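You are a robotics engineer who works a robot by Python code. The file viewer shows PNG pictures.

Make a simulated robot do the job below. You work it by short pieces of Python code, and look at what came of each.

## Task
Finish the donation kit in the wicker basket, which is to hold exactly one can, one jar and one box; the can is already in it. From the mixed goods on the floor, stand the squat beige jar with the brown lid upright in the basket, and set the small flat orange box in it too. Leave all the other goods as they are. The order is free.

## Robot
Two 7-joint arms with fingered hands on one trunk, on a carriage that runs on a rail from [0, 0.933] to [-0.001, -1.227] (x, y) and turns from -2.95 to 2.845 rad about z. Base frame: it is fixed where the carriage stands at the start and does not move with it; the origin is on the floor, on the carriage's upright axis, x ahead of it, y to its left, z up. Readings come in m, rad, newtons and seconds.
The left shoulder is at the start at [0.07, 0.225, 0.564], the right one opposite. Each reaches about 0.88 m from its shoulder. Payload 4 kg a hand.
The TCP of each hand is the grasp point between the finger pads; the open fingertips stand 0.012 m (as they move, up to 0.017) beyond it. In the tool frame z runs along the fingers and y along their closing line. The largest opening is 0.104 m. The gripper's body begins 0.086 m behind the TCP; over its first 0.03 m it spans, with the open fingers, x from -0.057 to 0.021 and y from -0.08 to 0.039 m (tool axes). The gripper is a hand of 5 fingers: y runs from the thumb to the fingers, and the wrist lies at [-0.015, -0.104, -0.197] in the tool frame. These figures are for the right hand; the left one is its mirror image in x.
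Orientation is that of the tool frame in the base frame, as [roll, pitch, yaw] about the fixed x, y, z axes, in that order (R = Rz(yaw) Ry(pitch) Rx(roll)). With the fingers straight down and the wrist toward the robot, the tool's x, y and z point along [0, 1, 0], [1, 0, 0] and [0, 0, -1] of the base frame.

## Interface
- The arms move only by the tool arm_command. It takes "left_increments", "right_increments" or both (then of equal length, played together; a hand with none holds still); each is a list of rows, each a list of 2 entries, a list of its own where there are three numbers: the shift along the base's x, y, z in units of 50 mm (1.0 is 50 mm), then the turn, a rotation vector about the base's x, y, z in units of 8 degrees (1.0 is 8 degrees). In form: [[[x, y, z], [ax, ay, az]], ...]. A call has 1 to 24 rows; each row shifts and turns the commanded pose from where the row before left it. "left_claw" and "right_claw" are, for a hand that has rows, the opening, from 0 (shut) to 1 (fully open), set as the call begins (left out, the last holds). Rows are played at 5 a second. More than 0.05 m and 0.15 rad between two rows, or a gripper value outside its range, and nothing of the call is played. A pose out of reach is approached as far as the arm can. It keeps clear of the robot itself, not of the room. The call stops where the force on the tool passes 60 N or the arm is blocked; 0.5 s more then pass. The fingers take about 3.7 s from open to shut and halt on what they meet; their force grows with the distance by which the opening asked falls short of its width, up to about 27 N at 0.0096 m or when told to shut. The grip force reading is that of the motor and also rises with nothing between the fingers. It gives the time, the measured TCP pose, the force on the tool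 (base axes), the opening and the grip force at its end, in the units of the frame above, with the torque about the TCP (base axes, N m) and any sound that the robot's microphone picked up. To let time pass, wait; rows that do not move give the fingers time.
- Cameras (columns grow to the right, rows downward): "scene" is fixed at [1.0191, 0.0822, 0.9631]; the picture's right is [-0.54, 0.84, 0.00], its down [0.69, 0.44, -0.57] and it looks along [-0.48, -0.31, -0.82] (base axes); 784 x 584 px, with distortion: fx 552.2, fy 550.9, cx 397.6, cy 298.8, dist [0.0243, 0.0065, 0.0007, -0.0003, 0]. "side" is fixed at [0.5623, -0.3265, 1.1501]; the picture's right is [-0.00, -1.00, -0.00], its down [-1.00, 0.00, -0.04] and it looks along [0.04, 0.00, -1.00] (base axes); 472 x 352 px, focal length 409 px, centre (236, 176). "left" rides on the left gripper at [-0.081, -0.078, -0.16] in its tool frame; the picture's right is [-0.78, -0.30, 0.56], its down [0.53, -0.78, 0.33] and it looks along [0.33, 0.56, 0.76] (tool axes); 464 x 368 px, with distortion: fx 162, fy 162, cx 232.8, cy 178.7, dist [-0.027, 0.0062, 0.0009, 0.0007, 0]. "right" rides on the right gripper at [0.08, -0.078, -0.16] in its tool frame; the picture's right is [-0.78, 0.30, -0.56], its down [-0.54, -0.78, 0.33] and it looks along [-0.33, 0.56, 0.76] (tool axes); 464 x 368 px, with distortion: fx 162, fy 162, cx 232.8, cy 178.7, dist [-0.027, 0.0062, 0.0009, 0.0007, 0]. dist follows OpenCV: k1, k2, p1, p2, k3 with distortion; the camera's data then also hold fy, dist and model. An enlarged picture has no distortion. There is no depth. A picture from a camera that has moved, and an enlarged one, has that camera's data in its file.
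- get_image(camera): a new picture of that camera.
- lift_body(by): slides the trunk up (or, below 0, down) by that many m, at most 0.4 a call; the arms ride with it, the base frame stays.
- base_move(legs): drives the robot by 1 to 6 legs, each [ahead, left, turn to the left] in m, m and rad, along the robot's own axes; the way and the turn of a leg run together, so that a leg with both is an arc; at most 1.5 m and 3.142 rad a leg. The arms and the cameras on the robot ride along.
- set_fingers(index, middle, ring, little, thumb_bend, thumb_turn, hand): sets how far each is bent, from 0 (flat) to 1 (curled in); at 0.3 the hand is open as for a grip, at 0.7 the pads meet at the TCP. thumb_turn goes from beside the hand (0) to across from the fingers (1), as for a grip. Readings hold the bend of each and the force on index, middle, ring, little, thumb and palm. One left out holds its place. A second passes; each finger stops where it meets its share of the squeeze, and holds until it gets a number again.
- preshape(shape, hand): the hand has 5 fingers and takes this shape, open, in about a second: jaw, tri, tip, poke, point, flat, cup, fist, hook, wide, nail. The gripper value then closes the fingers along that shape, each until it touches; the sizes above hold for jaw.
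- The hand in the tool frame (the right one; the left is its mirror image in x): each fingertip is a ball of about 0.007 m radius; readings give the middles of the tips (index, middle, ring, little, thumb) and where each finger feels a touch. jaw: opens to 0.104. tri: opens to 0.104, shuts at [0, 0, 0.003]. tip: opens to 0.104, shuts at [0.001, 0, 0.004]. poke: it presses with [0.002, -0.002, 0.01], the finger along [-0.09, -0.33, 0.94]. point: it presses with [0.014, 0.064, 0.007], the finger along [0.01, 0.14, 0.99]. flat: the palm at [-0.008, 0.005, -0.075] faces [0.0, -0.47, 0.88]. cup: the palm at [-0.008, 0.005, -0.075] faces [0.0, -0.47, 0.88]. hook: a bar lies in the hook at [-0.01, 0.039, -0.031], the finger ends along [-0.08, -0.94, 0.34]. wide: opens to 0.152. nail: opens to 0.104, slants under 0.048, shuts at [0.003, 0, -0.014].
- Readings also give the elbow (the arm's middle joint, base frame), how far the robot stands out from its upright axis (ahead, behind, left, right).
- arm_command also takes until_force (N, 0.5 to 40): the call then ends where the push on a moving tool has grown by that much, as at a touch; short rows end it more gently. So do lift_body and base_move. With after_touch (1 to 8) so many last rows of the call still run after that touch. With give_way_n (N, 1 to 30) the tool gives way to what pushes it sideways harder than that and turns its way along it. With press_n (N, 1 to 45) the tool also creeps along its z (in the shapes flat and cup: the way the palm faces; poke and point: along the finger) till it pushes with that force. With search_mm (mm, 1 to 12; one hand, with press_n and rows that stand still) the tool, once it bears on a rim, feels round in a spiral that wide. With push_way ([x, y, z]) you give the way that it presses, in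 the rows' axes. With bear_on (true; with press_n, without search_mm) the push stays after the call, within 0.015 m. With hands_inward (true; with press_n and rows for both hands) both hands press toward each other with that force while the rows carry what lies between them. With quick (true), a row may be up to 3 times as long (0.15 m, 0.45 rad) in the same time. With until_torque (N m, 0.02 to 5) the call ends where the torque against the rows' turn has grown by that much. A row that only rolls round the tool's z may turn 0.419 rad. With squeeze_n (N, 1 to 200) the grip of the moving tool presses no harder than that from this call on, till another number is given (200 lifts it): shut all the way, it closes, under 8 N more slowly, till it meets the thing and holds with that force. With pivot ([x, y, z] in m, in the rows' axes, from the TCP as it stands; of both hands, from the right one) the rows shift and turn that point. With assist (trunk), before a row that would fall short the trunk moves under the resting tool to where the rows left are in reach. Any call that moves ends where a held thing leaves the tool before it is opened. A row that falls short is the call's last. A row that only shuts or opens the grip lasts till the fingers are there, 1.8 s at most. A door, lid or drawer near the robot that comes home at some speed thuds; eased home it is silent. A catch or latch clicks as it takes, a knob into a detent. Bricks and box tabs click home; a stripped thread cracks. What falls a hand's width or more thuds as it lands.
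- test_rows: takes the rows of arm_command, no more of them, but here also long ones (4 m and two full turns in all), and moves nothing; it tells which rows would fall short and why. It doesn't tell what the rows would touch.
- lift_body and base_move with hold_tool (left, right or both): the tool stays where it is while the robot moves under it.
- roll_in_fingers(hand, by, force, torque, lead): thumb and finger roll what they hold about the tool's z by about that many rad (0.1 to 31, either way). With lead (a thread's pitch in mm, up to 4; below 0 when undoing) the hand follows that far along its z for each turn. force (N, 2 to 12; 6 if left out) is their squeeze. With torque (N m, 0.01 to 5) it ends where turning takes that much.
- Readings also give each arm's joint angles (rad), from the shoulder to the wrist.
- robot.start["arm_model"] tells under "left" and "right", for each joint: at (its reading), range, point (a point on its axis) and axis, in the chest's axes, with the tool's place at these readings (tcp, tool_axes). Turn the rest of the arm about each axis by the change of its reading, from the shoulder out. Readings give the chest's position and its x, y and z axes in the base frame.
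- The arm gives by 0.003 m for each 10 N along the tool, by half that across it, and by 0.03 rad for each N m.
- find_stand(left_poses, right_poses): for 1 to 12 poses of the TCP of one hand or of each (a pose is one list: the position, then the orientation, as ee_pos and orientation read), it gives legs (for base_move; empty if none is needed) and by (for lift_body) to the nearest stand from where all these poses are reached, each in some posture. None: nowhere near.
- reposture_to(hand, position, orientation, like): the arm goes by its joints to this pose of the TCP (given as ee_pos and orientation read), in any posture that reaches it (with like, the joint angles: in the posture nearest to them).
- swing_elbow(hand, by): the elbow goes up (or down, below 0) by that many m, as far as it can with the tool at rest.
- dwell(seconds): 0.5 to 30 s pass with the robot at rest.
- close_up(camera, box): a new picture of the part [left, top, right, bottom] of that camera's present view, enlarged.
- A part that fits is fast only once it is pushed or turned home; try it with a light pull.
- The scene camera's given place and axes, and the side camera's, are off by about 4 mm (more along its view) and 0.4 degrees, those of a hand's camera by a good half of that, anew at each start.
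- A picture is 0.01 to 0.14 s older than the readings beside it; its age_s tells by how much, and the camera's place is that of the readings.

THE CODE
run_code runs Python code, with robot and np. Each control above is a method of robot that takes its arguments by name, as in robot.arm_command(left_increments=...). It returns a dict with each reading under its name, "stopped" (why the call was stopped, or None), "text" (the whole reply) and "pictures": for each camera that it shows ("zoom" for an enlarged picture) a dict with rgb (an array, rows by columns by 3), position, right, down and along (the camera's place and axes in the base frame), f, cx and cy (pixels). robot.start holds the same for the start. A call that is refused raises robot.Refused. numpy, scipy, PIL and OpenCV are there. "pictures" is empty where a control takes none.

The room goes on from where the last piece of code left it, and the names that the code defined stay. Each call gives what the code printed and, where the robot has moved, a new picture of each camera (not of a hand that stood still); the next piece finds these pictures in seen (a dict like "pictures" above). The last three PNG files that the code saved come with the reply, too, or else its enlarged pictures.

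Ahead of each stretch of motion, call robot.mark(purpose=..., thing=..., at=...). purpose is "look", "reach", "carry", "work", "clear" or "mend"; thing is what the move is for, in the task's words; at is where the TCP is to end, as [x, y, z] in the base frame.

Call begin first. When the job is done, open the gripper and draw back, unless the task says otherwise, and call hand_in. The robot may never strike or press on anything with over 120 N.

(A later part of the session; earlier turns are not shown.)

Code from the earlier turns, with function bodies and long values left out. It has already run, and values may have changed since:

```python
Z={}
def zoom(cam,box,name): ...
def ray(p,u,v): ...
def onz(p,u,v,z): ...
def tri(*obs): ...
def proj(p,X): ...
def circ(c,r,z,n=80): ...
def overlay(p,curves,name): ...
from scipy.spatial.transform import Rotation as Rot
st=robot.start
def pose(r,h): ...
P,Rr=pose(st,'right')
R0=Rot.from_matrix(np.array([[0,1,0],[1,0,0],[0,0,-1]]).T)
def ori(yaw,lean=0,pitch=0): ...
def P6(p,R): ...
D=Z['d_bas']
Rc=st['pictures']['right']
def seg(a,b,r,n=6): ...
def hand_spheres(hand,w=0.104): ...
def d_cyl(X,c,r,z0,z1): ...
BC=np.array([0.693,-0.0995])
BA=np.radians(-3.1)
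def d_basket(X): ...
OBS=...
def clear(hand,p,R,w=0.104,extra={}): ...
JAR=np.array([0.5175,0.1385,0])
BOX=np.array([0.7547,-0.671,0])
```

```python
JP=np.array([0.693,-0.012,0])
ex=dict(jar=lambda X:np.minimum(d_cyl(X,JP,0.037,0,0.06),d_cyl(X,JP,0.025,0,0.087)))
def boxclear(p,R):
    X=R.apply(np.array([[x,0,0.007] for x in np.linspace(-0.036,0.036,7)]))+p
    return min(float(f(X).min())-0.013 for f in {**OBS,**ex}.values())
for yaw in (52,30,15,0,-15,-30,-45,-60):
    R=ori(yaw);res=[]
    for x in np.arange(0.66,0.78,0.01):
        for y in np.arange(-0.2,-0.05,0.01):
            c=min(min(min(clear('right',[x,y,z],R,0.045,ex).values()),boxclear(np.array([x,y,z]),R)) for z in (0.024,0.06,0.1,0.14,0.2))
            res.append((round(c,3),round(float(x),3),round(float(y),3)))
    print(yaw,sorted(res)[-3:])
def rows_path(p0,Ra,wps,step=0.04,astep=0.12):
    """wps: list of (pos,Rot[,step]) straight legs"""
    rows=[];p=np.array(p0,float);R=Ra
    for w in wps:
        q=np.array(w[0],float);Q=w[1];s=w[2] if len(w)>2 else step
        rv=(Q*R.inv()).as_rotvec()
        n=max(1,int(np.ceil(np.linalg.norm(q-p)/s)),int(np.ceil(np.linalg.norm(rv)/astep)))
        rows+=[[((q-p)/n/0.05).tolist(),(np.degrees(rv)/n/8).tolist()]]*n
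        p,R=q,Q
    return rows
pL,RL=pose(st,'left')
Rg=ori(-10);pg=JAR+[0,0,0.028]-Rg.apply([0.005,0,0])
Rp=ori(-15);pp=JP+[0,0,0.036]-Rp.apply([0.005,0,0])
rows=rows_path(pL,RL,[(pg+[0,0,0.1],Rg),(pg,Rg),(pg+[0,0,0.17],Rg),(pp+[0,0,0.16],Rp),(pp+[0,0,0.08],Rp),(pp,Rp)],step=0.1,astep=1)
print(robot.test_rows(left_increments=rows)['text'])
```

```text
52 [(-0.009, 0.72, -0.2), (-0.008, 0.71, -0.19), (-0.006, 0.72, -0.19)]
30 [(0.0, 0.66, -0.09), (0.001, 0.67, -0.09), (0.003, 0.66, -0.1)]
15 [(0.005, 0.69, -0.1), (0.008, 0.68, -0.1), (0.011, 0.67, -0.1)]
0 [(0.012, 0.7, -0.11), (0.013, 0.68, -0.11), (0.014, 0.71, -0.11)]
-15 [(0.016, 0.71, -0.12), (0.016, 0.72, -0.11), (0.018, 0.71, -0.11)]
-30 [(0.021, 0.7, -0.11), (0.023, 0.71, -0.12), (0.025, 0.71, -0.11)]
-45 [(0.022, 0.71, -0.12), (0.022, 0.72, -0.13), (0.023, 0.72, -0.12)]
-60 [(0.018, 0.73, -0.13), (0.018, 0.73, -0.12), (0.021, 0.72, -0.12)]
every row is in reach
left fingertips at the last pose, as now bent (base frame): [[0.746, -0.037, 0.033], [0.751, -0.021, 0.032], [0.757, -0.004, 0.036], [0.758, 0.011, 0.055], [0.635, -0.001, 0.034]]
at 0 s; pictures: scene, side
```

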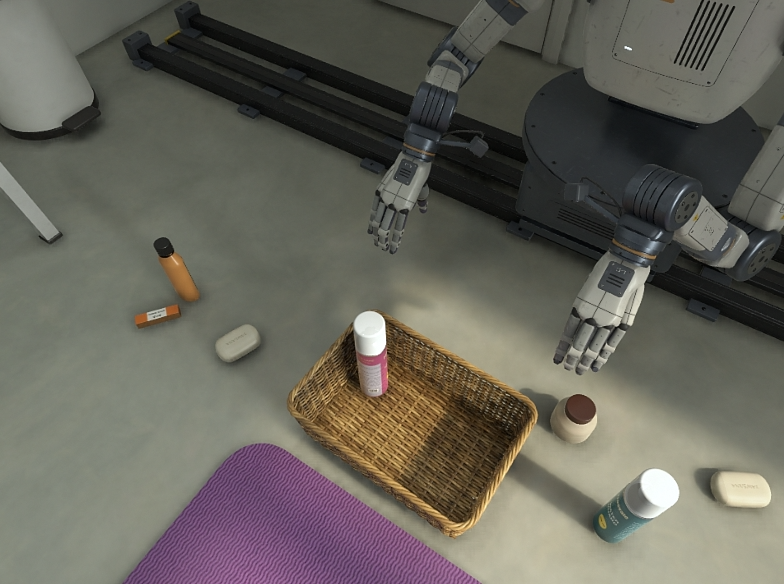

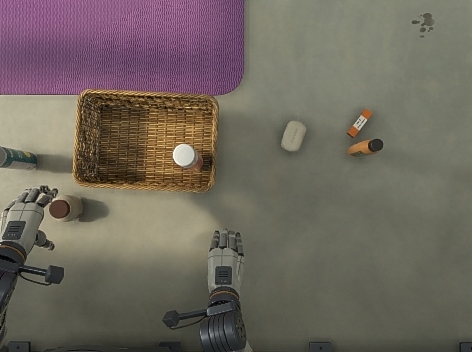

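```python
Rg=ori(-12);pg=JAR+[0,0,0.027]-Rg.apply([0.005,0,0])
pp=JP+[0,0,0.035]-Rg.apply([0.005,0,0])
t=robot.test_rows(left_increments=rows_path(pL,RL,[(pg+[0,0,0.1],Rg),(pg,Rg),(pg+[0,0,0.17],Rg),(pp+[0,0,0.16],Rg),(pp+[0,0,0.08],Rg),(pp-[0,0,0.012],Rg)],step=0.1,astep=1))
print(t['text'])
def show(r,h):
    print('stopped:',r['stopped'])
    for k in ('ee_pos','orientation','force','width','gripper_force','finger forces','fingertips','joint angles','elbow'): print(' ',k,r.get(h+'_'+k))
    print('  base',r['robot x, y, heading'],'chest',r['chest position'],r['trunk travel left (down, up)'])
robot.mark(purpose='reach',thing='squat beige jar with the brown lid',at=pg.tolist())
pre=pg+[0,0,0.085]
r=robot.arm_command(left_increments=rows_path(pL,RL,[(pre,Rg)],step=0.028),left_claw=1.0)
show(r,'left');print(pre)
zoom('scene',[490,310,670,470],'s_jar2')
zoom('left',[150,110,330,290],'l_jar2')
```

```text
every row is in reach
left fingertips at the last pose, as now bent (base frame): [[0.747, -0.034, 0.02], [0.752, -0.018, 0.019], [0.756, -0.001, 0.023], [0.756, 0.014, 0.042], [0.634, -0.004, 0.021]]
stopped: None
  ee_pos [0.5163, 0.1357, 0.1124]
  orientation [-3.139, -0.004, 1.358]
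  force [0.6, 0.2, -0.3]
  width 0.1038
  gripper_force 0.0
  finger forces [0.0, 0.0, 0.0, 0.0, 0.1, 0.1]
  fingertips [[-0.0063, 0.0579, 0.0032], [0.0106, 0.059, 0.0041], [0.028, 0.0595, 0.0005], [0.0434, 0.0569, -0.0196], [-0.0011, -0.0591, 0.0027]]
  joint angles [0.194, 0.356, -0.501, 1.831, 0.187, -1.211, 0.374]
  elbow [0.1484, 0.3333, 0.2483]
  base [-0.0019, 0.0016, -0.003] chest [0.0008, 0.0006, 0.5634] [-0.059, 0.881]
[0.5165 0.1336 0.112 ]
s_jar2 (585, 784, 3) {'position': array([1.0191, 0.0822, 0.9631]), 'right': array([-0.5356,  0.8445,  0.    ]), 'down': array([ 0.6921,  0.439 , -0.5729]), 'along': array([-0.4838, -0.3069, -0.8196]), 'f': 2020.1, 'cx': -271.8, 'cy': -40.7, 'age_s': 0.118}
l_jar2 (374, 464, 3) {'position': array([0.4239, 0.0717, 0.2712]), 'right': array([-0.4543, -0.6939, -0.5587]), 'down': array([-0.6466,  0.6883, -0.3292]), 'along': array([ 0.6129,  0.2117, -0.7612]), 'f': 331.5, 'cx': 217.1, 'cy': 142.5, 'age_s': 0.129}
at 2 s; pictures: scene, left, side, s_jar2.png, l_jar2.png
```

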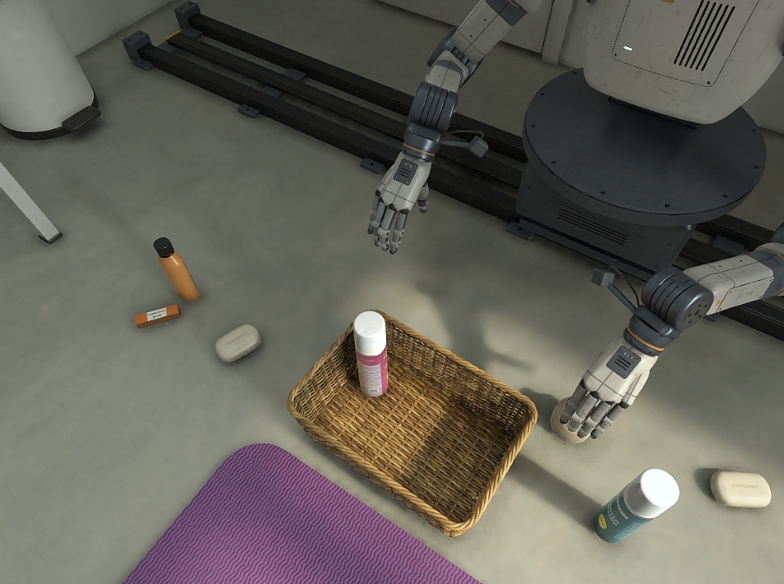

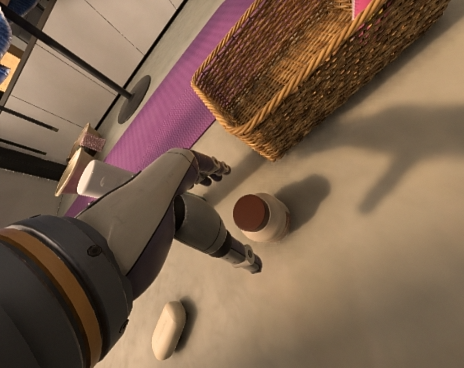

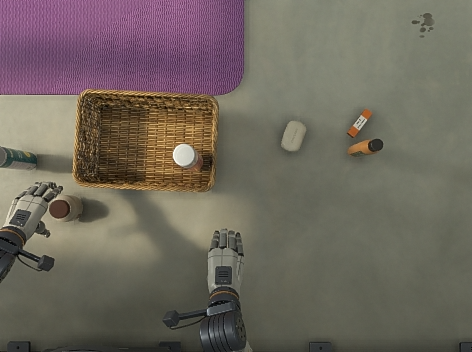

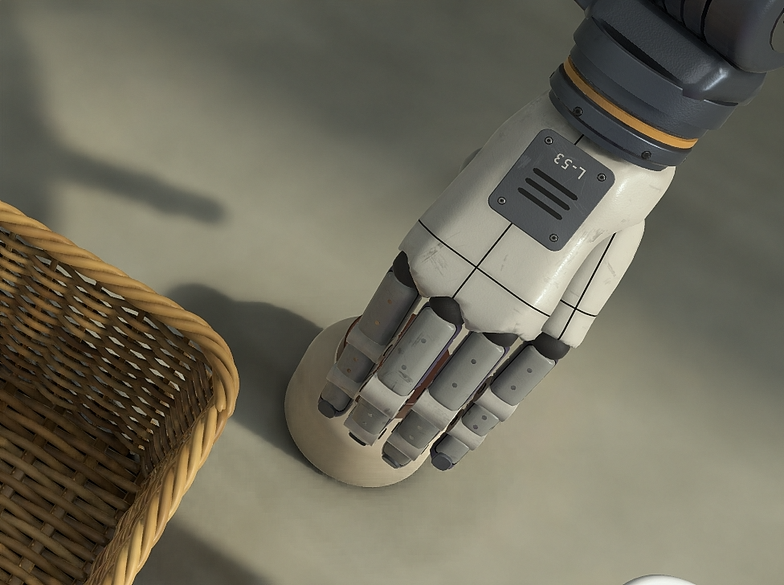

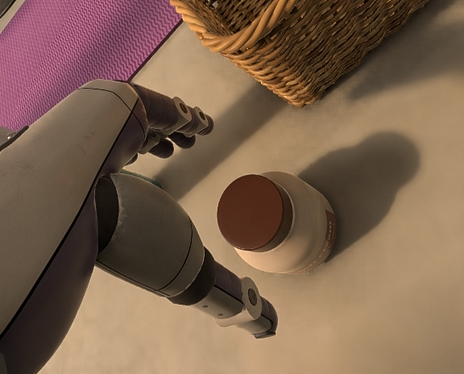

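```python
L=Z['l_jar2']
print(tri((L,250,212),(Z['s_jar'],401,219)),onz(L,250,212,0.075))
pL,RL=pose(r,'left')
def ontoolx(p,u,v,P,R,x=0):
    o,d=ray(p,u,v);o=R.inv().apply(o-P);d=R.inv().apply(d)
    return o+d*(x-o[0])/d[0]
for px in [(120,173),(160,190),(190,220),(205,250),(240,277),(275,312),(270,335),(215,320),(165,297),(100,265)]: print(px,ontoolx(L,*px,pL,RL,0))
c=JAR
overlay(L,[circ(c,0.0247,0.075),circ(c,0.037,0.04),circ(c,0.037,0.0)],'o1.png')
```

```text
(array([0.5192, 0.1369, 0.0755]), [0.0017, 0.0017]) [0.5197 0.1353 0.075 ]
(120, 173) [ 0.     -0.0009 -0.075 ]
(160, 190) [ 0.     -0.0029 -0.0521]
(190, 220) [ 0.     -0.0149 -0.0351]
(205, 250) [ 0.     -0.0292 -0.0297]
(240, 277) [ 0.     -0.041  -0.0057]
(275, 312) [ 0.     -0.0586  0.0189]
(270, 335) [-0.     -0.0681  0.0045]
(215, 320) [ 0.     -0.0586 -0.0369]
(165, 297) [ 0.     -0.0494 -0.0631]
(100, 265) [ 0.     -0.0394 -0.0894]
at 2 s; pictures: o1.png
```

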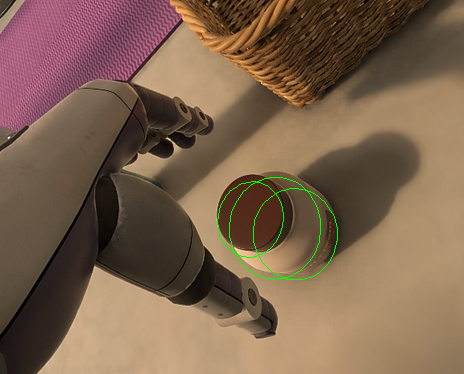

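```python
L=zoom('left',[222,185,300,247],'l_jar3')
c=(0.5195,0.1355)
overlay(L,[circ(c,0.0247,0.075),circ(c,0.0247,0.060),circ(c,0.0365,0.04),circ(c,0.0365,0.003)],'o1.png')
zoom('side',[10,170,90,245],'d_jar2')
```

```text
l_jar3 (374, 464, 3) {'position': array([0.4239, 0.0717, 0.2712]), 'right': array([-0.4543, -0.6939, -0.5587]), 'down': array([-0.6466,  0.6883, -0.3292]), 'along': array([ 0.6129,  0.2117, -0.7612]), 'f': 957.6, 'cx': 64.0, 'cy': -34.9, 'age_s': 0.129}
d_jar2 (352, 472, 3) {'position': array([ 0.5623, -0.3265,  1.1501]), 'right': array([-0.0005, -1.    , -0.0008]), 'down': array([-0.9993,  0.0005, -0.0383]), 'along': array([ 0.0383,  0.0007, -0.9993]), 'f': 1919.4, 'cx': 1107.6, 'cy': 28.2, 'age_s': 0.139}
at 2 s; pictures: l_jar3.png, o1.png, d_jar2.png
```

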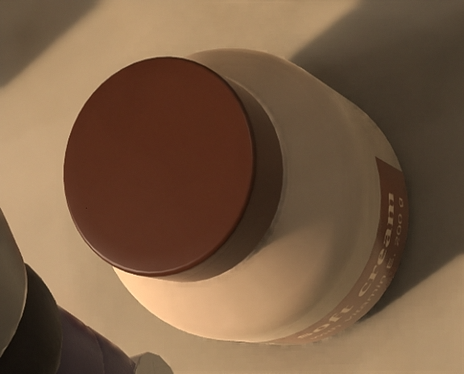

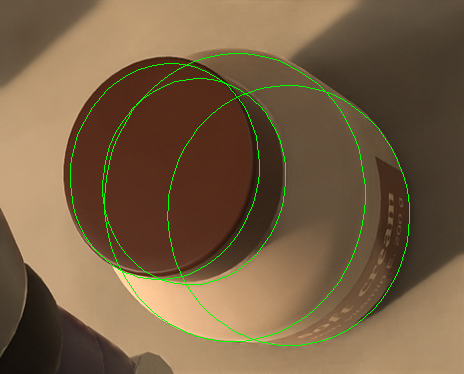

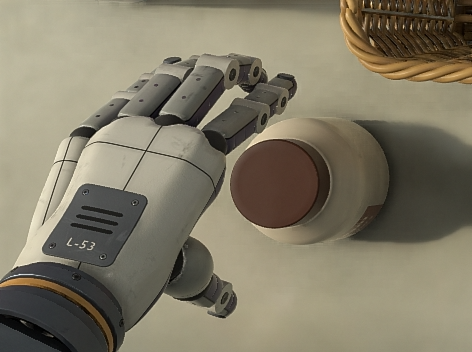

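```python
JAR=np.array([0.5192,0.137,0])
pg=JAR+[0,0,0.074]-Rg.apply([0.002,0,0])
robot.mark(purpose='reach',thing='squat beige jar with the brown lid',at=pg.tolist())
r=robot.preshape(shape='tri',hand='left')
print(r['left_fingertips'],r['left_ee_pos'])
pL,RL=pose(r,'left')
r=robot.arm_command(left_increments=rows_path(pre,Rg,[(pg,Rg)],step=0.01),left_claw=0.72)
show(r,'left');print(pg)
L=zoom('left',[175,135,315,285],'l_jar4')
```

```text
[[-0.0081, 0.0578, 0.0032], [0.0088, 0.0598, 0.0042], [0.0252, -0.0076, -0.0526], [0.0356, -0.0087, -0.0558], [-0.0011, -0.0591, 0.0027]] [0.5168, 0.1343, 0.1124]
stopped: None
  ee_pos [0.5187, 0.1358, 0.0758]
  orientation [-3.139, -0.004, 1.358]
  force [0.0, -0.3, -0.8]
  width 0.0771
  gripper_force 0.1
  finger forces [0.1, 0.1, 0.0, 0.0, 0.0, 0.0]
  fingertips [[-0.0091, 0.0444, 0.0039], [0.009, 0.0438, 0.004], [0.0248, -0.007, -0.0552], [0.0362, -0.0081, -0.0614], [-0.0005, -0.0447, 0.0033]]
  joint angles [0.171, 0.342, -0.513, 1.731, 0.162, -1.1, 0.368]
  elbow [0.142, 0.3291, 0.2477]
  base [-0.0019, 0.0016, -0.003] chest [0.0008, 0.0006, 0.5634] [-0.059, 0.881]
[0.5188 0.135  0.074 ]
l_jar4 (374, 464, 3) {'position': array([0.4232, 0.073 , 0.2331]), 'right': array([-0.4515, -0.6952, -0.5593]), 'down': array([-0.6491,  0.686 , -0.3286]), 'along': array([ 0.6122,  0.2146, -0.761 ]), 'f': 398.8, 'cx': 201.5, 'cy': 108.4, 'age_s': 0.12}
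at 4 s; pictures: scene, left, side, l_jar4.png
```

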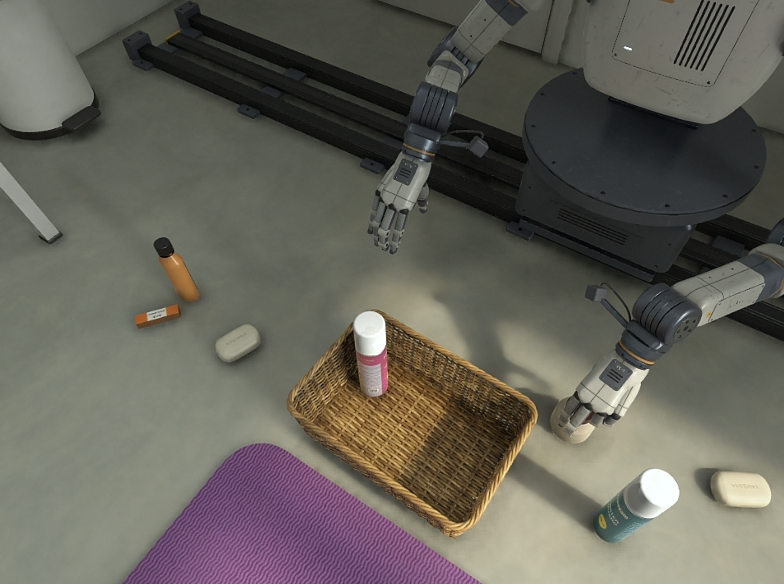

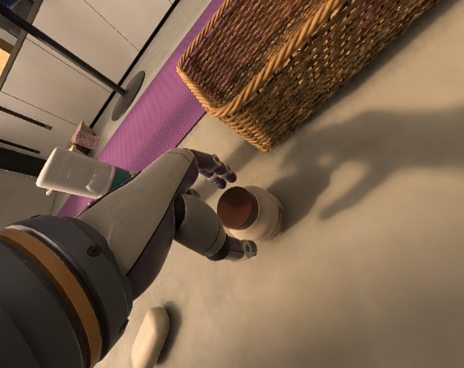

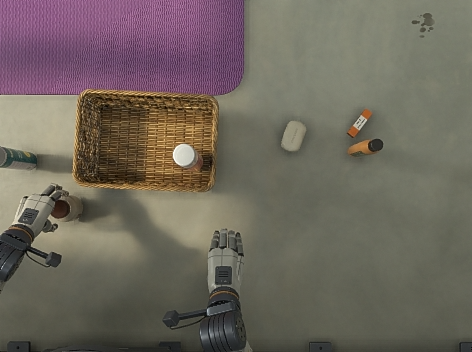

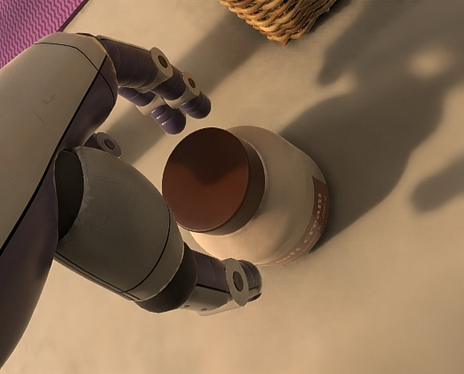

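```python
pL,RL=pose(r,'left')
tips=RL.apply(np.array(r['left_fingertips']))+pL
print(proj(L,tips))
for z in (0.074,0.077,0.080): 
    X=onz(L,205,179,z);print(X,RL.inv().apply(X-pL))
print(tri((L,205,179),(Z['s_jar'],401,219)))
print(onz(L,212,127,0.077)-onz(L,199,232,0.077),np.linalg.norm(onz(L,212,127,0.077)-onz(L,199,232,0.077)))
c=(0.5192,0.1365)
overlay(L,[circ(c,0.0247,0.077),circ(c,0.0247,0.061),circ(c,0.0365,0.042),circ(c,0.0365,0.003)]+[circ(t,0.002,t[2]) for t in tips],'o1.png')
```

```text
[[196.7657  98.5712]
 [172.0413 117.0276]
 [ 80.4726 193.9577]
 [ 47.95   207.4975]
 [240.4583 269.661 ]]
[0.5184 0.1367 0.074 ] [ 0.0008 -0.0004  0.0018]
[0.5166 0.1355 0.077 ] [-0.0007 -0.0019 -0.0012]
[0.5149 0.1343 0.08  ] [-0.0023 -0.0035 -0.0042]
(array([0.5182, 0.1377, 0.0741]), [0.001, 0.001])
[ 0.0373 -0.0333  0.    ] 0.050039689083887055
at 4 s; pictures: o1.png
```

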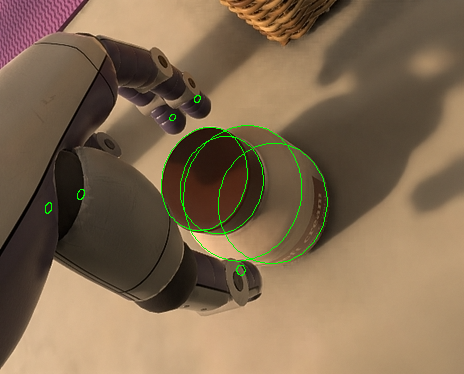

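```python
ZERO=[[0,0,0],[0,0,0]]
def sh(d): return [[float(x)/0.05 for x in d],[0,0,0]]
robot.mark(purpose='reach',thing='squat beige jar with the brown lid',at=[0.518,0.136,0.070])
r=robot.arm_command(left_increments=[sh([-0.001,0.0005,-0.005])]+[ZERO]*7,left_claw=0.0,squeeze_n=18)
show(r,'left');print(r['text'])
L=zoom('left',[175,135,315,285],'l_jar4')
```

```text
stopped: None
  ee_pos [0.5174, 0.1374, 0.0692]
  orientation [-3.139, -0.004, 1.358]
  force [0.3, 0.6, 0.7]
  width 0.0428
  gripper_force 18.3
  finger forces [8.6, 5.4, 0.1, 0.0, 14.1, 0.1]
  fingertips [[-0.009, 0.0276, 0.0038], [0.009, 0.0281, 0.0025], [0.0253, -0.0068, -0.0573], [0.0359, -0.0076, -0.064], [-0.0004, -0.0294, 0.0032]]
  joint angles [0.164, 0.342, -0.513, 1.721, 0.159, -1.084, 0.368]
  elbow [0.1397, 0.3301, 0.2452]
  base [-0.0019, 0.0016, -0.003] chest [0.0008, 0.0006, 0.5634] [-0.059, 0.881]
clock: 6.0
left_ee_pos: [0.5174, 0.1374, 0.0692]
left_orientation: [-3.139, -0.004, 1.358]
left_force: [0.3, 0.6, 0.7]
left_mean force: [0.15, -0.18, 0.25]
left_wrist_torque: [-0.01, -0.03, -0.03]
left_width: 0.0428
left_gripper_force: 18.3
left_shape: tri
left_bend: [0.54, 0.55, 0.97, 0.98, 0.53, 1.0]
left_finger forces: [8.6, 5.4, 0.1, 0.0, 14.1, 0.1]
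left_fingertips: [[-0.009, 0.0276, 0.0038], [0.009, 0.0281, 0.0025], [0.0253, -0.0068, -0.0573], [0.0359, -0.0076, -0.064], [-0.0004, -0.0294, 0.0032]]
left_touch: [[-0.0079, 0.0234, 0.0038], [0.0078, 0.0229, 0.0023], -, -, [-0.001, -0.0246, 0.003]]
left_joint angles: [0.164, 0.342, -0.513, 1.721, 0.159, -1.084, 0.368]
left_elbow: [0.1397, 0.3301, 0.2452]
right_ee_pos: [0.4082, -0.2887, 0.1801]
right_orientation: [3.141, 0.0, 1.571]
right_force: [0.0, 0.4, 0.1]
right_mean force: [-0.09, -0.01, -0.02]
right_wrist_torque: [-0.03, 0.03, 0.0]
right_width: 0.1036
right_gripper_force: 0.1
right_shape: jaw
right_bend: [0.3, 0.3, 0.3, 0.3, 0.3, 0.97]
right_finger forces: [0.0, 0.0, 0.0, 0.0, 0.0, 0.0]
right_fingertips: [[0.0064, 0.0568, 0.0026], [-0.0111, 0.0588, 0.0039], [-0.0281, 0.0589, 0.0007], [-0.0433, 0.0568, -0.0191], [0.0003, -0.0589, 0.0023]]
right_joint angles: [-0.258, 0.579, 0.002, 2.293, 0.36, -1.321, 0.382]
right_elbow: [0.0181, -0.4106, 0.2835]
left joints allow a turn about the tool's z of: [3.491, -0.524]
trunk travel left (down, up): [-0.059, 0.881]
robot x, y, heading: [-0.0019, 0.0016, -0.003]
stands out: [0.584, 0.228, 1.153, 1.447]
chest position: [0.0008, 0.0006, 0.5634]
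chest axes: [[1.0, 0.0, -0.0001], [0.0, 1.0, 0.0], [0.0001, 0.0, 1.0]]
l_jar4 (374, 464, 3) {'position': array([0.4231, 0.0728, 0.2287]), 'right': array([-0.452 , -0.695 , -0.5592]), 'down': array([-0.6478,  0.6868, -0.3298]), 'along': array([ 0.6133,  0.2132, -0.7606]), 'f': 398.8, 'cx': 201.5, 'cy': 108.4, 'age_s': 0.105}
at 6 s; pictures: scene, left, side, l_jar4.png
```

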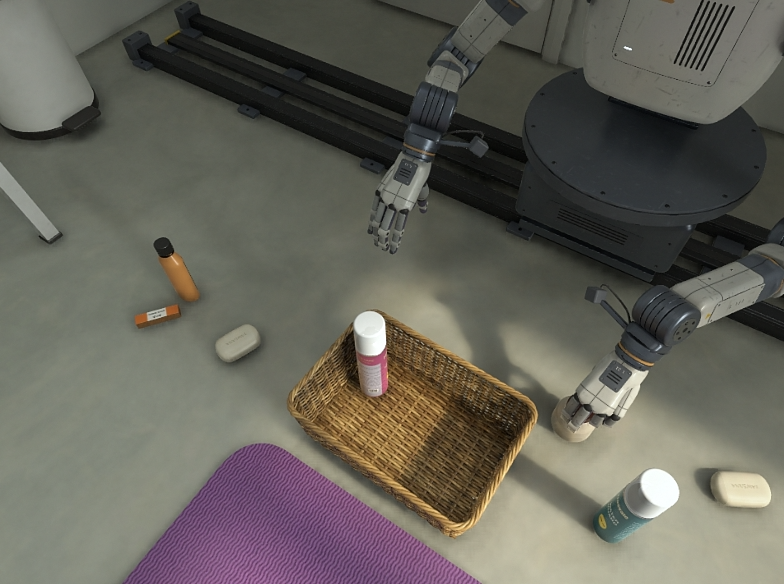

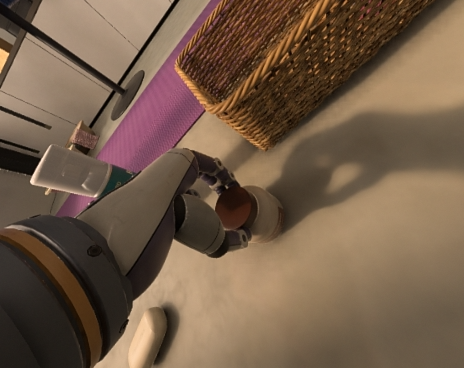

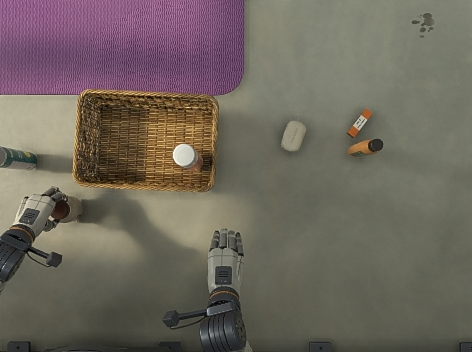

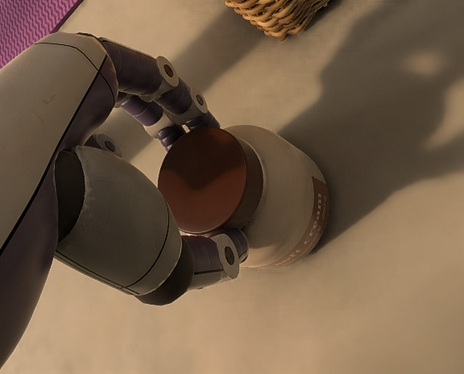

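```python
from scipy.interpolate import BSpline
def smooth(ctrl,n,ease=0.6):
    ctrl=np.array(ctrl,float);k=min(2,len(ctrl)-1)
    kn=np.r_[[0]*k,np.linspace(0,1,len(ctrl)-k+1),[1]*k]
    C=BSpline(kn,ctrl,k)(np.linspace(0,1,600))
    s=np.r_[0,np.cumsum(np.linalg.norm(np.diff(C,axis=0),axis=1))];s/=s[-1]
    t=np.linspace(0,1,n+1);t=t-ease*np.sin(2*np.pi*t)/(2*np.pi)
    return np.c_[[np.interp(t,s,C[:,i]) for i in range(3)]].T,t
def to_rows(Ps,Rs):
    return [[((Ps[i+1]-Ps[i])/0.05).tolist(),(np.degrees((Rs[i+1]*Rs[i].inv()).as_rotvec())/8).tolist()] for i in range(len(Ps)-1)]
JP=np.array([0.697,-0.005,0])
p0=np.array([0.5178,0.1360,0.069]);p1=p0+[0,0,0.024]
Ps,_=smooth([p1,[0.517,0.138,0.232],[0.60,0.07,0.24],[JP[0],JP[1],0.232],[JP[0],JP[1],0.093]],20)
for P in Ps:
    X=np.vstack([circ(P,0.037,P[2]-0.069),circ(P,0.037,P[2]-0.03),circ(P,0.02,P[2]-0.069)])
    cj=d_basket(X).min();ch=min(clear('left',P,Rg,0.05).values())
    assert cj>0.015 and ch>0.015,(P,cj,ch)
robot.mark(purpose='carry',thing='squat beige jar with the brown lid',at=[JP[0],JP[1],0.077])
r=robot.arm_command(left_increments=[sh([0,0,d]) for d in (0.005,0.008,0.011)])
show(r,'left')
if r['stopped'] is None and r['left_width']>0.04 and r['left_force'][2]<-0.8 and r['left_finger forces'][4]>10:
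    r=robot.arm_command(left_increments=to_rows(Ps,[Rg]*len(Ps)))
    show(r,'left')
L=zoom('left',[175,135,315,285],'l_jar5')
```

```text
stopped: None
  ee_pos [0.5185, 0.1379, 0.0924]
  orientation [-3.139, -0.004, 1.358]
  force [-0.5, 0.2, -2.7]
  width 0.0404
  gripper_force 18.0
  finger forces [9.8, 6.6, 0.0, 0.0, 15.7, 0.1]
  fingertips [[-0.009, 0.0276, 0.0038], [0.009, 0.0266, 0.0035], [0.0249, -0.0053, -0.0654], [0.0366, -0.0061, -0.0703], [-0.0004, -0.0294, 0.0032]]
  joint angles [0.178, 0.353, -0.503, 1.784, 0.176, -1.154, 0.368]
  elbow [0.1433, 0.332, 0.2484]
  base [-0.0019, 0.0016, -0.003] chest [0.0009, 0.0006, 0.5634] [-0.059, 0.881]
stopped: None
  ee_pos [0.695, -0.0041, 0.0931]
  orientation [-3.139, -0.004, 1.358]
  force [-0.1, -0.8, -1.9]
  width 0.0404
  gripper_force 18.0
  finger forces [9.9, 6.6, 0.0, 0.1, 15.8, 0.0]
  fingertips [[-0.009, 0.0276, 0.0038], [0.009, 0.0266, 0.0035], [0.0246, -0.0049, -0.065], [0.0367, -0.0046, -0.0694], [-0.0004, -0.0294, 0.0032]]
  joint angles [0.838, -0.026, -0.871, 0.792, 0.288, -0.867, 0.52]
  elbow [0.3298, 0.1998, 0.3433]
  base [-0.0019, 0.0016, -0.003] chest [0.0009, 0.0006, 0.5639] [-0.059, 0.881]
l_jar5 (374, 464, 3) {'position': array([ 0.6011, -0.0677,  0.2511]), 'right': array([-0.4541, -0.6954, -0.5569]), 'down': array([-0.6479,  0.6868, -0.3293]), 'along': array([ 0.6115,  0.2114, -0.7624]), 'f': 398.8, 'cx': 201.5, 'cy': 108.4, 'age_s': 0.116}
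at 12 s; pictures: scene, left, side, l_jar5.png
```

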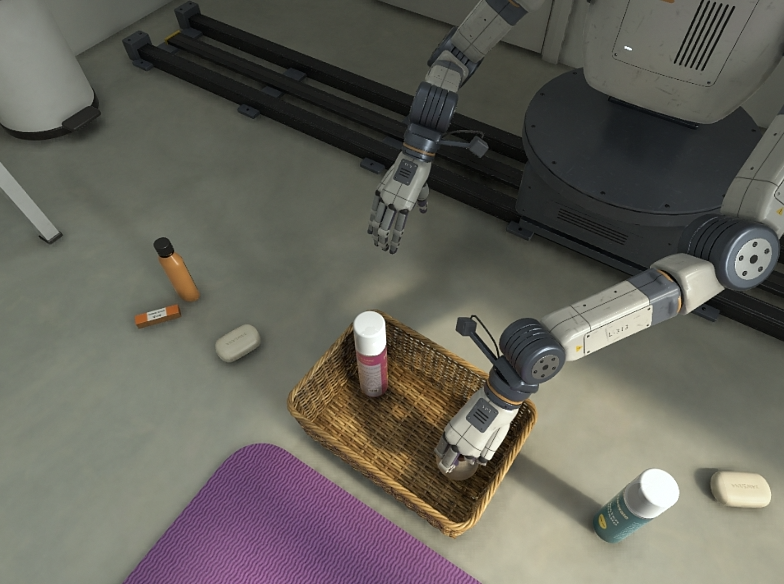

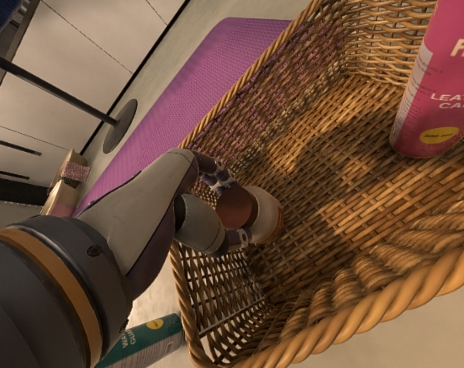

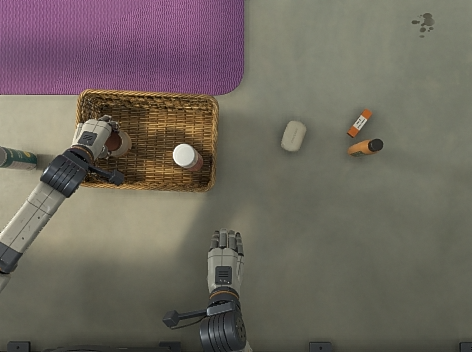

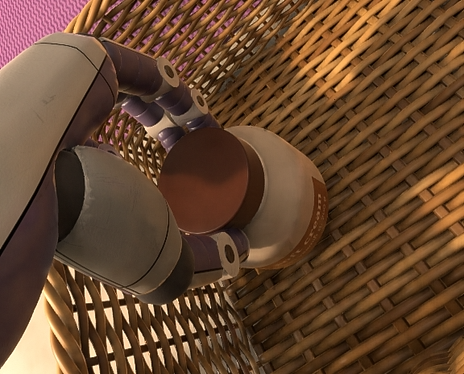

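```python
r=robot.arm_command(left_increments=[sh([0,0,-0.004])]*2+[sh([0,0,-0.0025])]*7,until_force=2.5)
show(r,'left')
```

```text
stopped: stopped in row 8 (left hand): the force on the tool changed by as much as was asked; the commanded pose now lies on the row's line, as far along as the tool got
  ee_pos [0.6964, -0.005, 0.0776]
  orientation [-3.139, -0.004, 1.358]
  force [-0.3, 0.4, -1.2]
  width 0.0397
  gripper_force 18.2
  finger forces [10.3, 6.8, 0.0, 0.0, 16.4, 0.0]
  fingertips [[-0.009, 0.0276, 0.0038], [0.009, 0.0266, 0.0035], [0.0249, -0.0043, -0.0653], [0.0367, -0.0046, -0.0694], [-0.0007, -0.0282, 0.0028]]
  joint angles [0.86, -0.033, -0.946, 0.714, 0.333, -0.801, 0.55]
  elbow [0.3362, 0.1975, 0.3489]
  base [-0.0019, 0.0016, -0.003] chest [0.0009, 0.0006, 0.5638] [-0.059, 0.881]
at 14 s; pictures: scene, left, side
```

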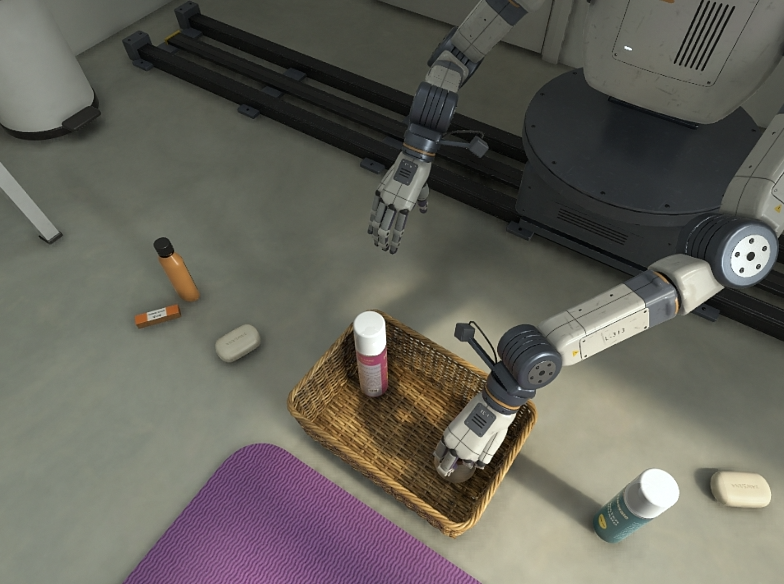

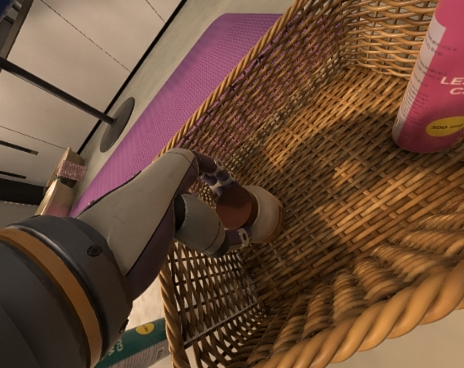

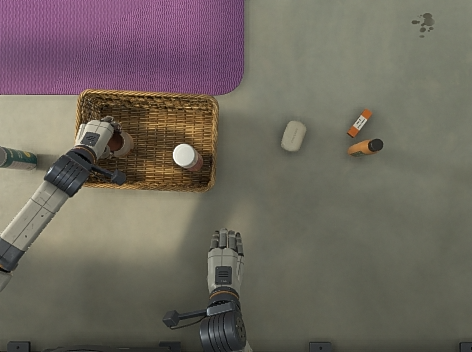

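```python
pL,RL=pose(r,'left')
park=np.array([0.52,0.09,0.27])
Ps,_=smooth([pL,pL+[0,0,0.16],park],11)
print(min(min(clear('left',P,Rg,0.075).values()) for P in Ps))
robot.mark(purpose='clear',thing='squat beige jar with the brown lid',at=park.tolist())
r=robot.arm_command(left_increments=[ZERO],left_claw=0.68)
show(r,'left')
if r['left_width']>0.06:
    r=robot.arm_command(left_increments=to_rows(Ps,[Rg]*len(Ps)))
    show(r,'left')
zoom('scene',[270,295,560,545],'s_bas2')
zoom('side',[60,78,230,205],'d_bas2')
```

```text
0.021
stopped: None
  ee_pos [0.6967, -0.003, 0.0779]
  orientation [-3.139, -0.004, 1.358]
  force [0.7, -0.2, 0.0]
  width 0.0718
  gripper_force 0.1
  finger forces [0.0, 0.0, 0.0, 0.1, 0.0, 0.0]
  fingertips [[-0.0093, 0.0428, 0.0049], [0.0084, 0.042, 0.0043], [0.0252, -0.0057, -0.0577], [0.0367, -0.007, -0.0632], [-0.0002, -0.0439, 0.0035]]
  joint angles [0.859, -0.03, -0.946, 0.721, 0.333, -0.803, 0.552]
  elbow [0.335, 0.2002, 0.3507]
  base [-0.0019, 0.0016, -0.003] chest [0.0008, 0.0006, 0.5638] [-0.059, 0.881]
stopped: None
  ee_pos [0.5198, 0.0902, 0.2689]
  orientation [-3.141, -0.004, 1.36]
  force [-0.8, -0.6, 0.4]
  width 0.0713
  gripper_force 0.0
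  finger forces [0.0, 0.0, 0.0, 0.1, 0.0, 0.1]
  fingertips [[-0.0093, 0.0428, 0.0049], [0.0084, 0.042, 0.0043], [0.0252, -0.0069, -0.0562], [0.0365, -0.0089, -0.0616], [0.0007, -0.0428, 0.0035]]
  joint angles [0.663, 0.496, -0.806, 2.049, 0.436, -1.59, 0.744]
  elbow [0.267, 0.3732, 0.3307]
  base [-0.0019, 0.0016, -0.003] chest [0.0008, 0.0006, 0.5639] [-0.059, 0.881]
s_bas2 (585, 784, 3) {'position': array([1.0191, 0.0822, 0.9631]), 'right': array([-0.5356,  0.8445,  0.    ]), 'down': array([ 0.6921,  0.439 , -0.5729]), 'along': array([-0.4838, -0.3069, -0.8196]), 'f': 1296.2, 'cx': 351.3, 'cy': 9.0, 'age_s': 0.11}
d_bas2 (352, 472, 3) {'position': array([ 0.5623, -0.3265,  1.1501]), 'right': array([-0.0005, -1.    , -0.0008]), 'down': array([-0.9993,  0.0005, -0.0383]), 'along': array([ 0.0383,  0.0007, -0.9993]), 'f': 1133.5, 'cx': 488.2, 'cy': 271.6, 'age_s': 0.13}
at 18 s; pictures: scene, left, side, s_bas2.png, d_bas2.png
```

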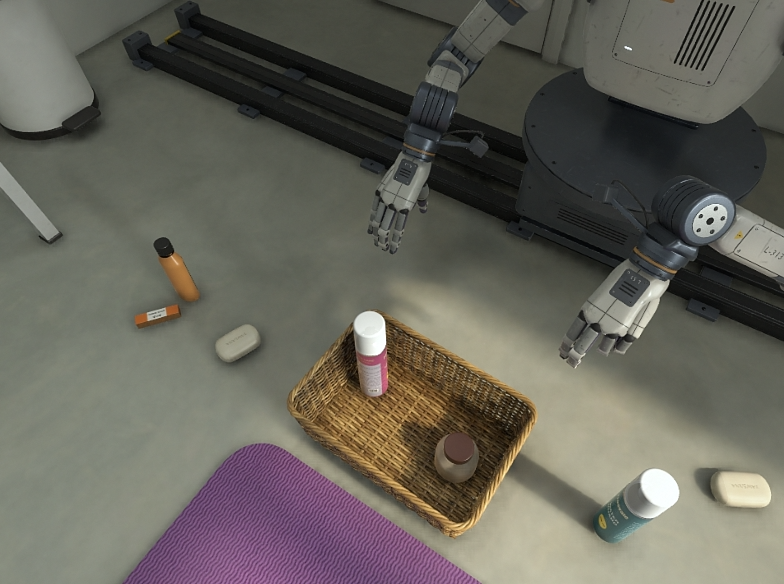

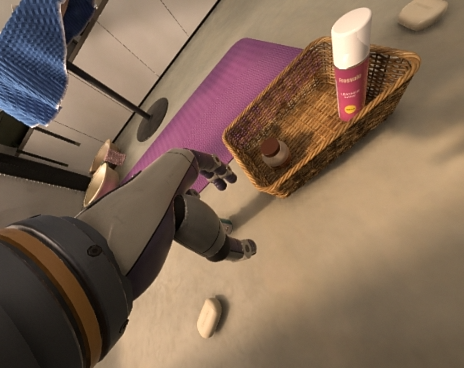

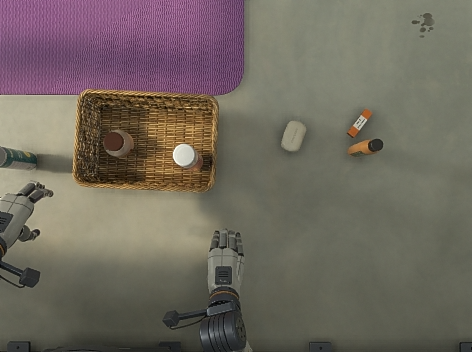

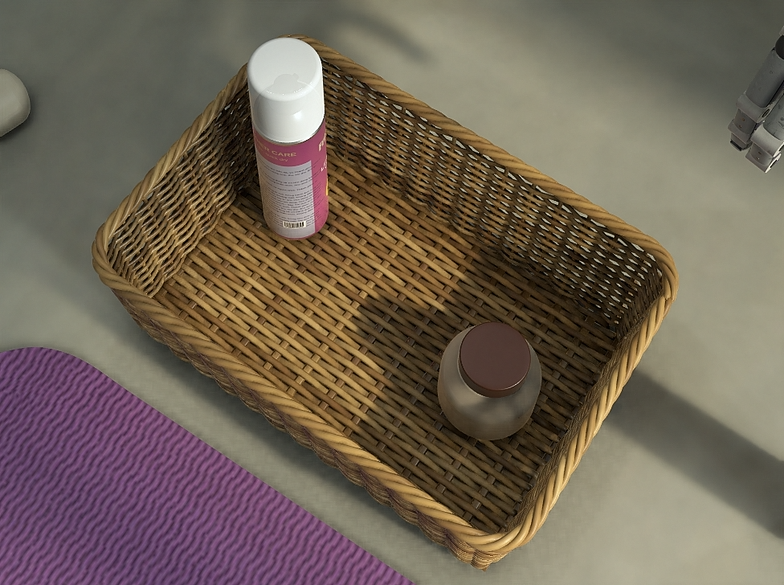

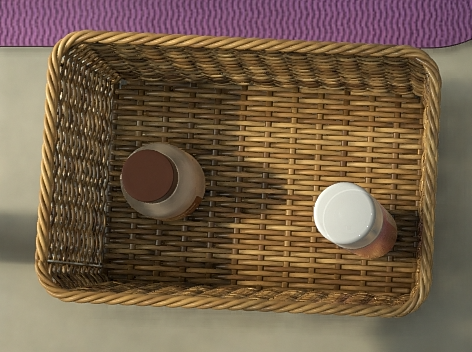

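```python
print(tri((Z['s_bas2'],496,357),(Z['d_bas2'],147,175)))
AM=st['arm_model']
def fk(h,q,y0=0,th=0,zc=0.5638):
    m=AM[h];R=np.eye(3);t=np.zeros(3);pts=[];axs=[]
    for i in range(7):
        a=np.array(m['axis'][i]);p=np.array(m['point'][i])
        pts.append(R@p+t);axs.append(R@a)
        Ri=Rot.from_rotvec(a*(q[i]-m['at'][i])).as_matrix()
        t=t+R@(p-Ri@p);R=R@Ri
    B=Rot.from_euler('z',th).as_matrix();o=np.array([0,y0,zc])
    return B@(R@np.array(m['tcp'])+t)+o,Rot.from_matrix(B@R@np.array(m['tool_axes']).T),np.array(pts)@B.T+o,np.array(axs)@B.T
print(fk('left',r['left_joint angles'])[0],r['left_ee_pos'])
def ik(h,q,p,R,y0,th,zc=0.5638):
    q=np.array(q,float);rg=np.array(AM[h]['range'])
    for it in range(300):
        P,Q,pts,axs=fk(h,q,y0,th,zc)
        e=np.r_[p-P,0.3*(R*Q.inv()).as_rotvec()];n=np.linalg.norm(e)
        if n<1e-4:break
        J=np.vstack([np.cross(axs,P-pts).T,0.3*axs.T])
        q=np.clip(q+J.T@np.linalg.solve(J@J.T+1e-4*np.eye(6),e*min(1,0.01/n)),rg[:,0],rg[:,1])
    return q,n,pts
for y0,th,y1 in [(-0.6,0.87,-0.15),(-0.62,0.8,-0.1),(-0.62,0.8,0.0)]:
    q=r['right_joint angles'];print(y0,th,y1)
    for p,R,y in [(BOX+[0,0,0.21],ori(54),y0),(BOX+[0,0,0.012],ori(54),y0),(BOX+[-0.03,0,0.27],ori(54),y0),(np.array([0.715,-0.11,0.27]),ori(-30),y1),(np.array([0.715,-0.11,0.02]),ori(-30),y1)]:
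        q,n,pts=ik('right',q,p,R,y,th)
        F=np.array(seg(pts[3],pts[5],0.045,20))
        print('  ',q.round(2),round(n,4),'elbow',pts[3].round(2),{k:round(float((OBS[k](F[:,:3])-0.045).min()),3) for k in ('can','bottle','basket')})
```

```text
(array([ 0.6951, -0.0033,  0.0822]), [0.0004, 0.0004])
[0.5202 0.0903 0.2694] [0.5198, 0.0902, 0.2689]
-0.6 0.87 -0.15
   [-0.29  1.    0.51  1.46  1.3  -1.07 -0.5 ] 0.0 elbow [ 0.42 -0.91  0.39] {'can': 0.519, 'bottle': 0.211, 'basket': 0.508}
   [ 0.01  0.76  0.23  0.93  1.32 -0.81 -0.97] 0.0 elbow [ 0.41 -0.83  0.32] {'can': 0.489, 'bottle': 0.051, 'basket': 0.44}
   [-0.45  1.02  0.71  1.66  1.31 -1.18 -0.36] 0.0 elbow [ 0.41 -0.93  0.41] {'can': 0.538, 'bottle': 0.267, 'basket': 0.541}
   [ 0.34  0.86 -0.11  1.79  0.24 -1.92  1.39] 0.0 elbow [ 0.47 -0.34  0.36] {'can': 0.152, 'bottle': 0.375, 'basket': 0.209}
   [ 0.21  0.63 -0.28  1.27  0.01 -1.33  1.58] 0.0 elbow [ 0.42 -0.31  0.3 ] {'can': 0.04, 'bottle': 0.401, 'basket': 0.046}
-0.62 0.8 -0.1
   [-0.03  0.99  0.27  1.45  1.22 -1.1  -0.44] 0.0 elbow [ 0.42 -0.92  0.38] {'can': 0.519, 'bottle': 0.211, 'basket': 0.508}
   [ 0.15  0.72  0.1   0.91  1.24 -0.81 -0.92] 0.0 elbow [ 0.41 -0.84  0.32] {'can': 0.489, 'bottle': 0.051, 'basket': 0.44}
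   [-0.18  1.05  0.43  1.65  1.24 -1.19 -0.3 ] 0.0 elbow [ 0.42 -0.94  0.4 ] {'can': 0.538, 'bottle': 0.267, 'basket': 0.541}
   [ 0.3   0.8  -0.03  1.81  0.18 -1.9   1.27] 0.0 elbow [ 0.45 -0.31  0.34] {'can': 0.151, 'bottle': 0.398, 'basket': 0.201}
   [ 0.17  0.58 -0.19  1.29 -0.04 -1.29  1.47] 0.0 elbow [ 0.39 -0.29  0.29] {'can': 0.049, 'bottle': 0.431, 'basket': 0.046}
-0.62 0.8 0.0
   [-0.03  0.99  0.27  1.45  1.22 -1.1  -0.44] 0.0 elbow [ 0.42 -0.92  0.38] {'can': 0.519, 'bottle': 0.211, 'basket': 0.508}
   [ 0.15  0.72  0.1   0.91  1.24 -0.81 -0.92] 0.0 elbow [ 0.41 -0.84  0.32] {'can': 0.489, 'bottle': 0.051, 'basket': 0.44}
   [-0.18  1.05  0.43  1.65  1.24 -1.19 -0.3 ] 0.0 elbow [ 0.42 -0.94  0.4 ] {'can': 0.538, 'bottle': 0.267, 'basket': 0.541}
   [-0.04  0.88  0.33  1.89  0.3  -1.78  1.17] 0.0 elbow [ 0.41 -0.29  0.35] {'can': 0.168, 'bottle': 0.442, 'basket': 0.221}
   [-0.06  0.63  0.07  1.37  0.01 -1.18  1.33] 0.0 elbow [ 0.36 -0.24  0.29] {'can': 0.059, 'bottle': 0.48, 'basket': 0.046}
at 18 s; pictures: none, as the robot has not moved
```

```python
robot.mark(purpose='reach',thing='small flat orange box',at=[0.755,-0.671,0.013])
r=robot.base_move(legs=[[0,-0.62,0],[0,0,0.8]])
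show(r,'right')
pR,RR=pose(r,'right')
Rb=ori(53.5)
t=robot.test_rows(right_increments=rows_path(pR,RR,[(BOX+[0,0,0.21],Rb),(BOX+[0,0,0.1],Rb),(BOX+[0,0,0.005],Rb)],step=0.1,astep=1))
print(t['text'])
```

```text
stopped: None
  ee_pos [0.4907, -0.5274, 0.1798]
  orientation [3.141, 0.0, 2.379]
  force [0.0, -0.9, 0.4]
  width 0.1036
  gripper_force 0.1
  finger forces [0.0, 0.0, 0.0, 0.1, 0.0, 0.0]
  fingertips [[0.0064, 0.0568, 0.0026], [-0.0111, 0.0588, 0.0039], [-0.0281, 0.0589, 0.0007], [-0.0433, 0.0568, -0.0191], [0.0003, -0.0589, 0.0023]]
  joint angles [-0.258, 0.579, 0.0, 2.292, 0.358, -1.319, 0.382]
  elbow [0.3095, -0.8977, 0.283]
  base [-0.0008, -0.6222, 0.806] chest [-0.0002, -0.6225, 0.5638] [-0.059, 0.881]
every row is in reach
right fingertips at the last pose, as now bent (base frame): [[0.784, -0.621, 0.003], [0.799, -0.63, 0.002], [0.812, -0.64, 0.006], [0.823, -0.651, 0.025], [0.72, -0.718, 0.004]]
at 24 s; pictures: scene, right, left, side
```

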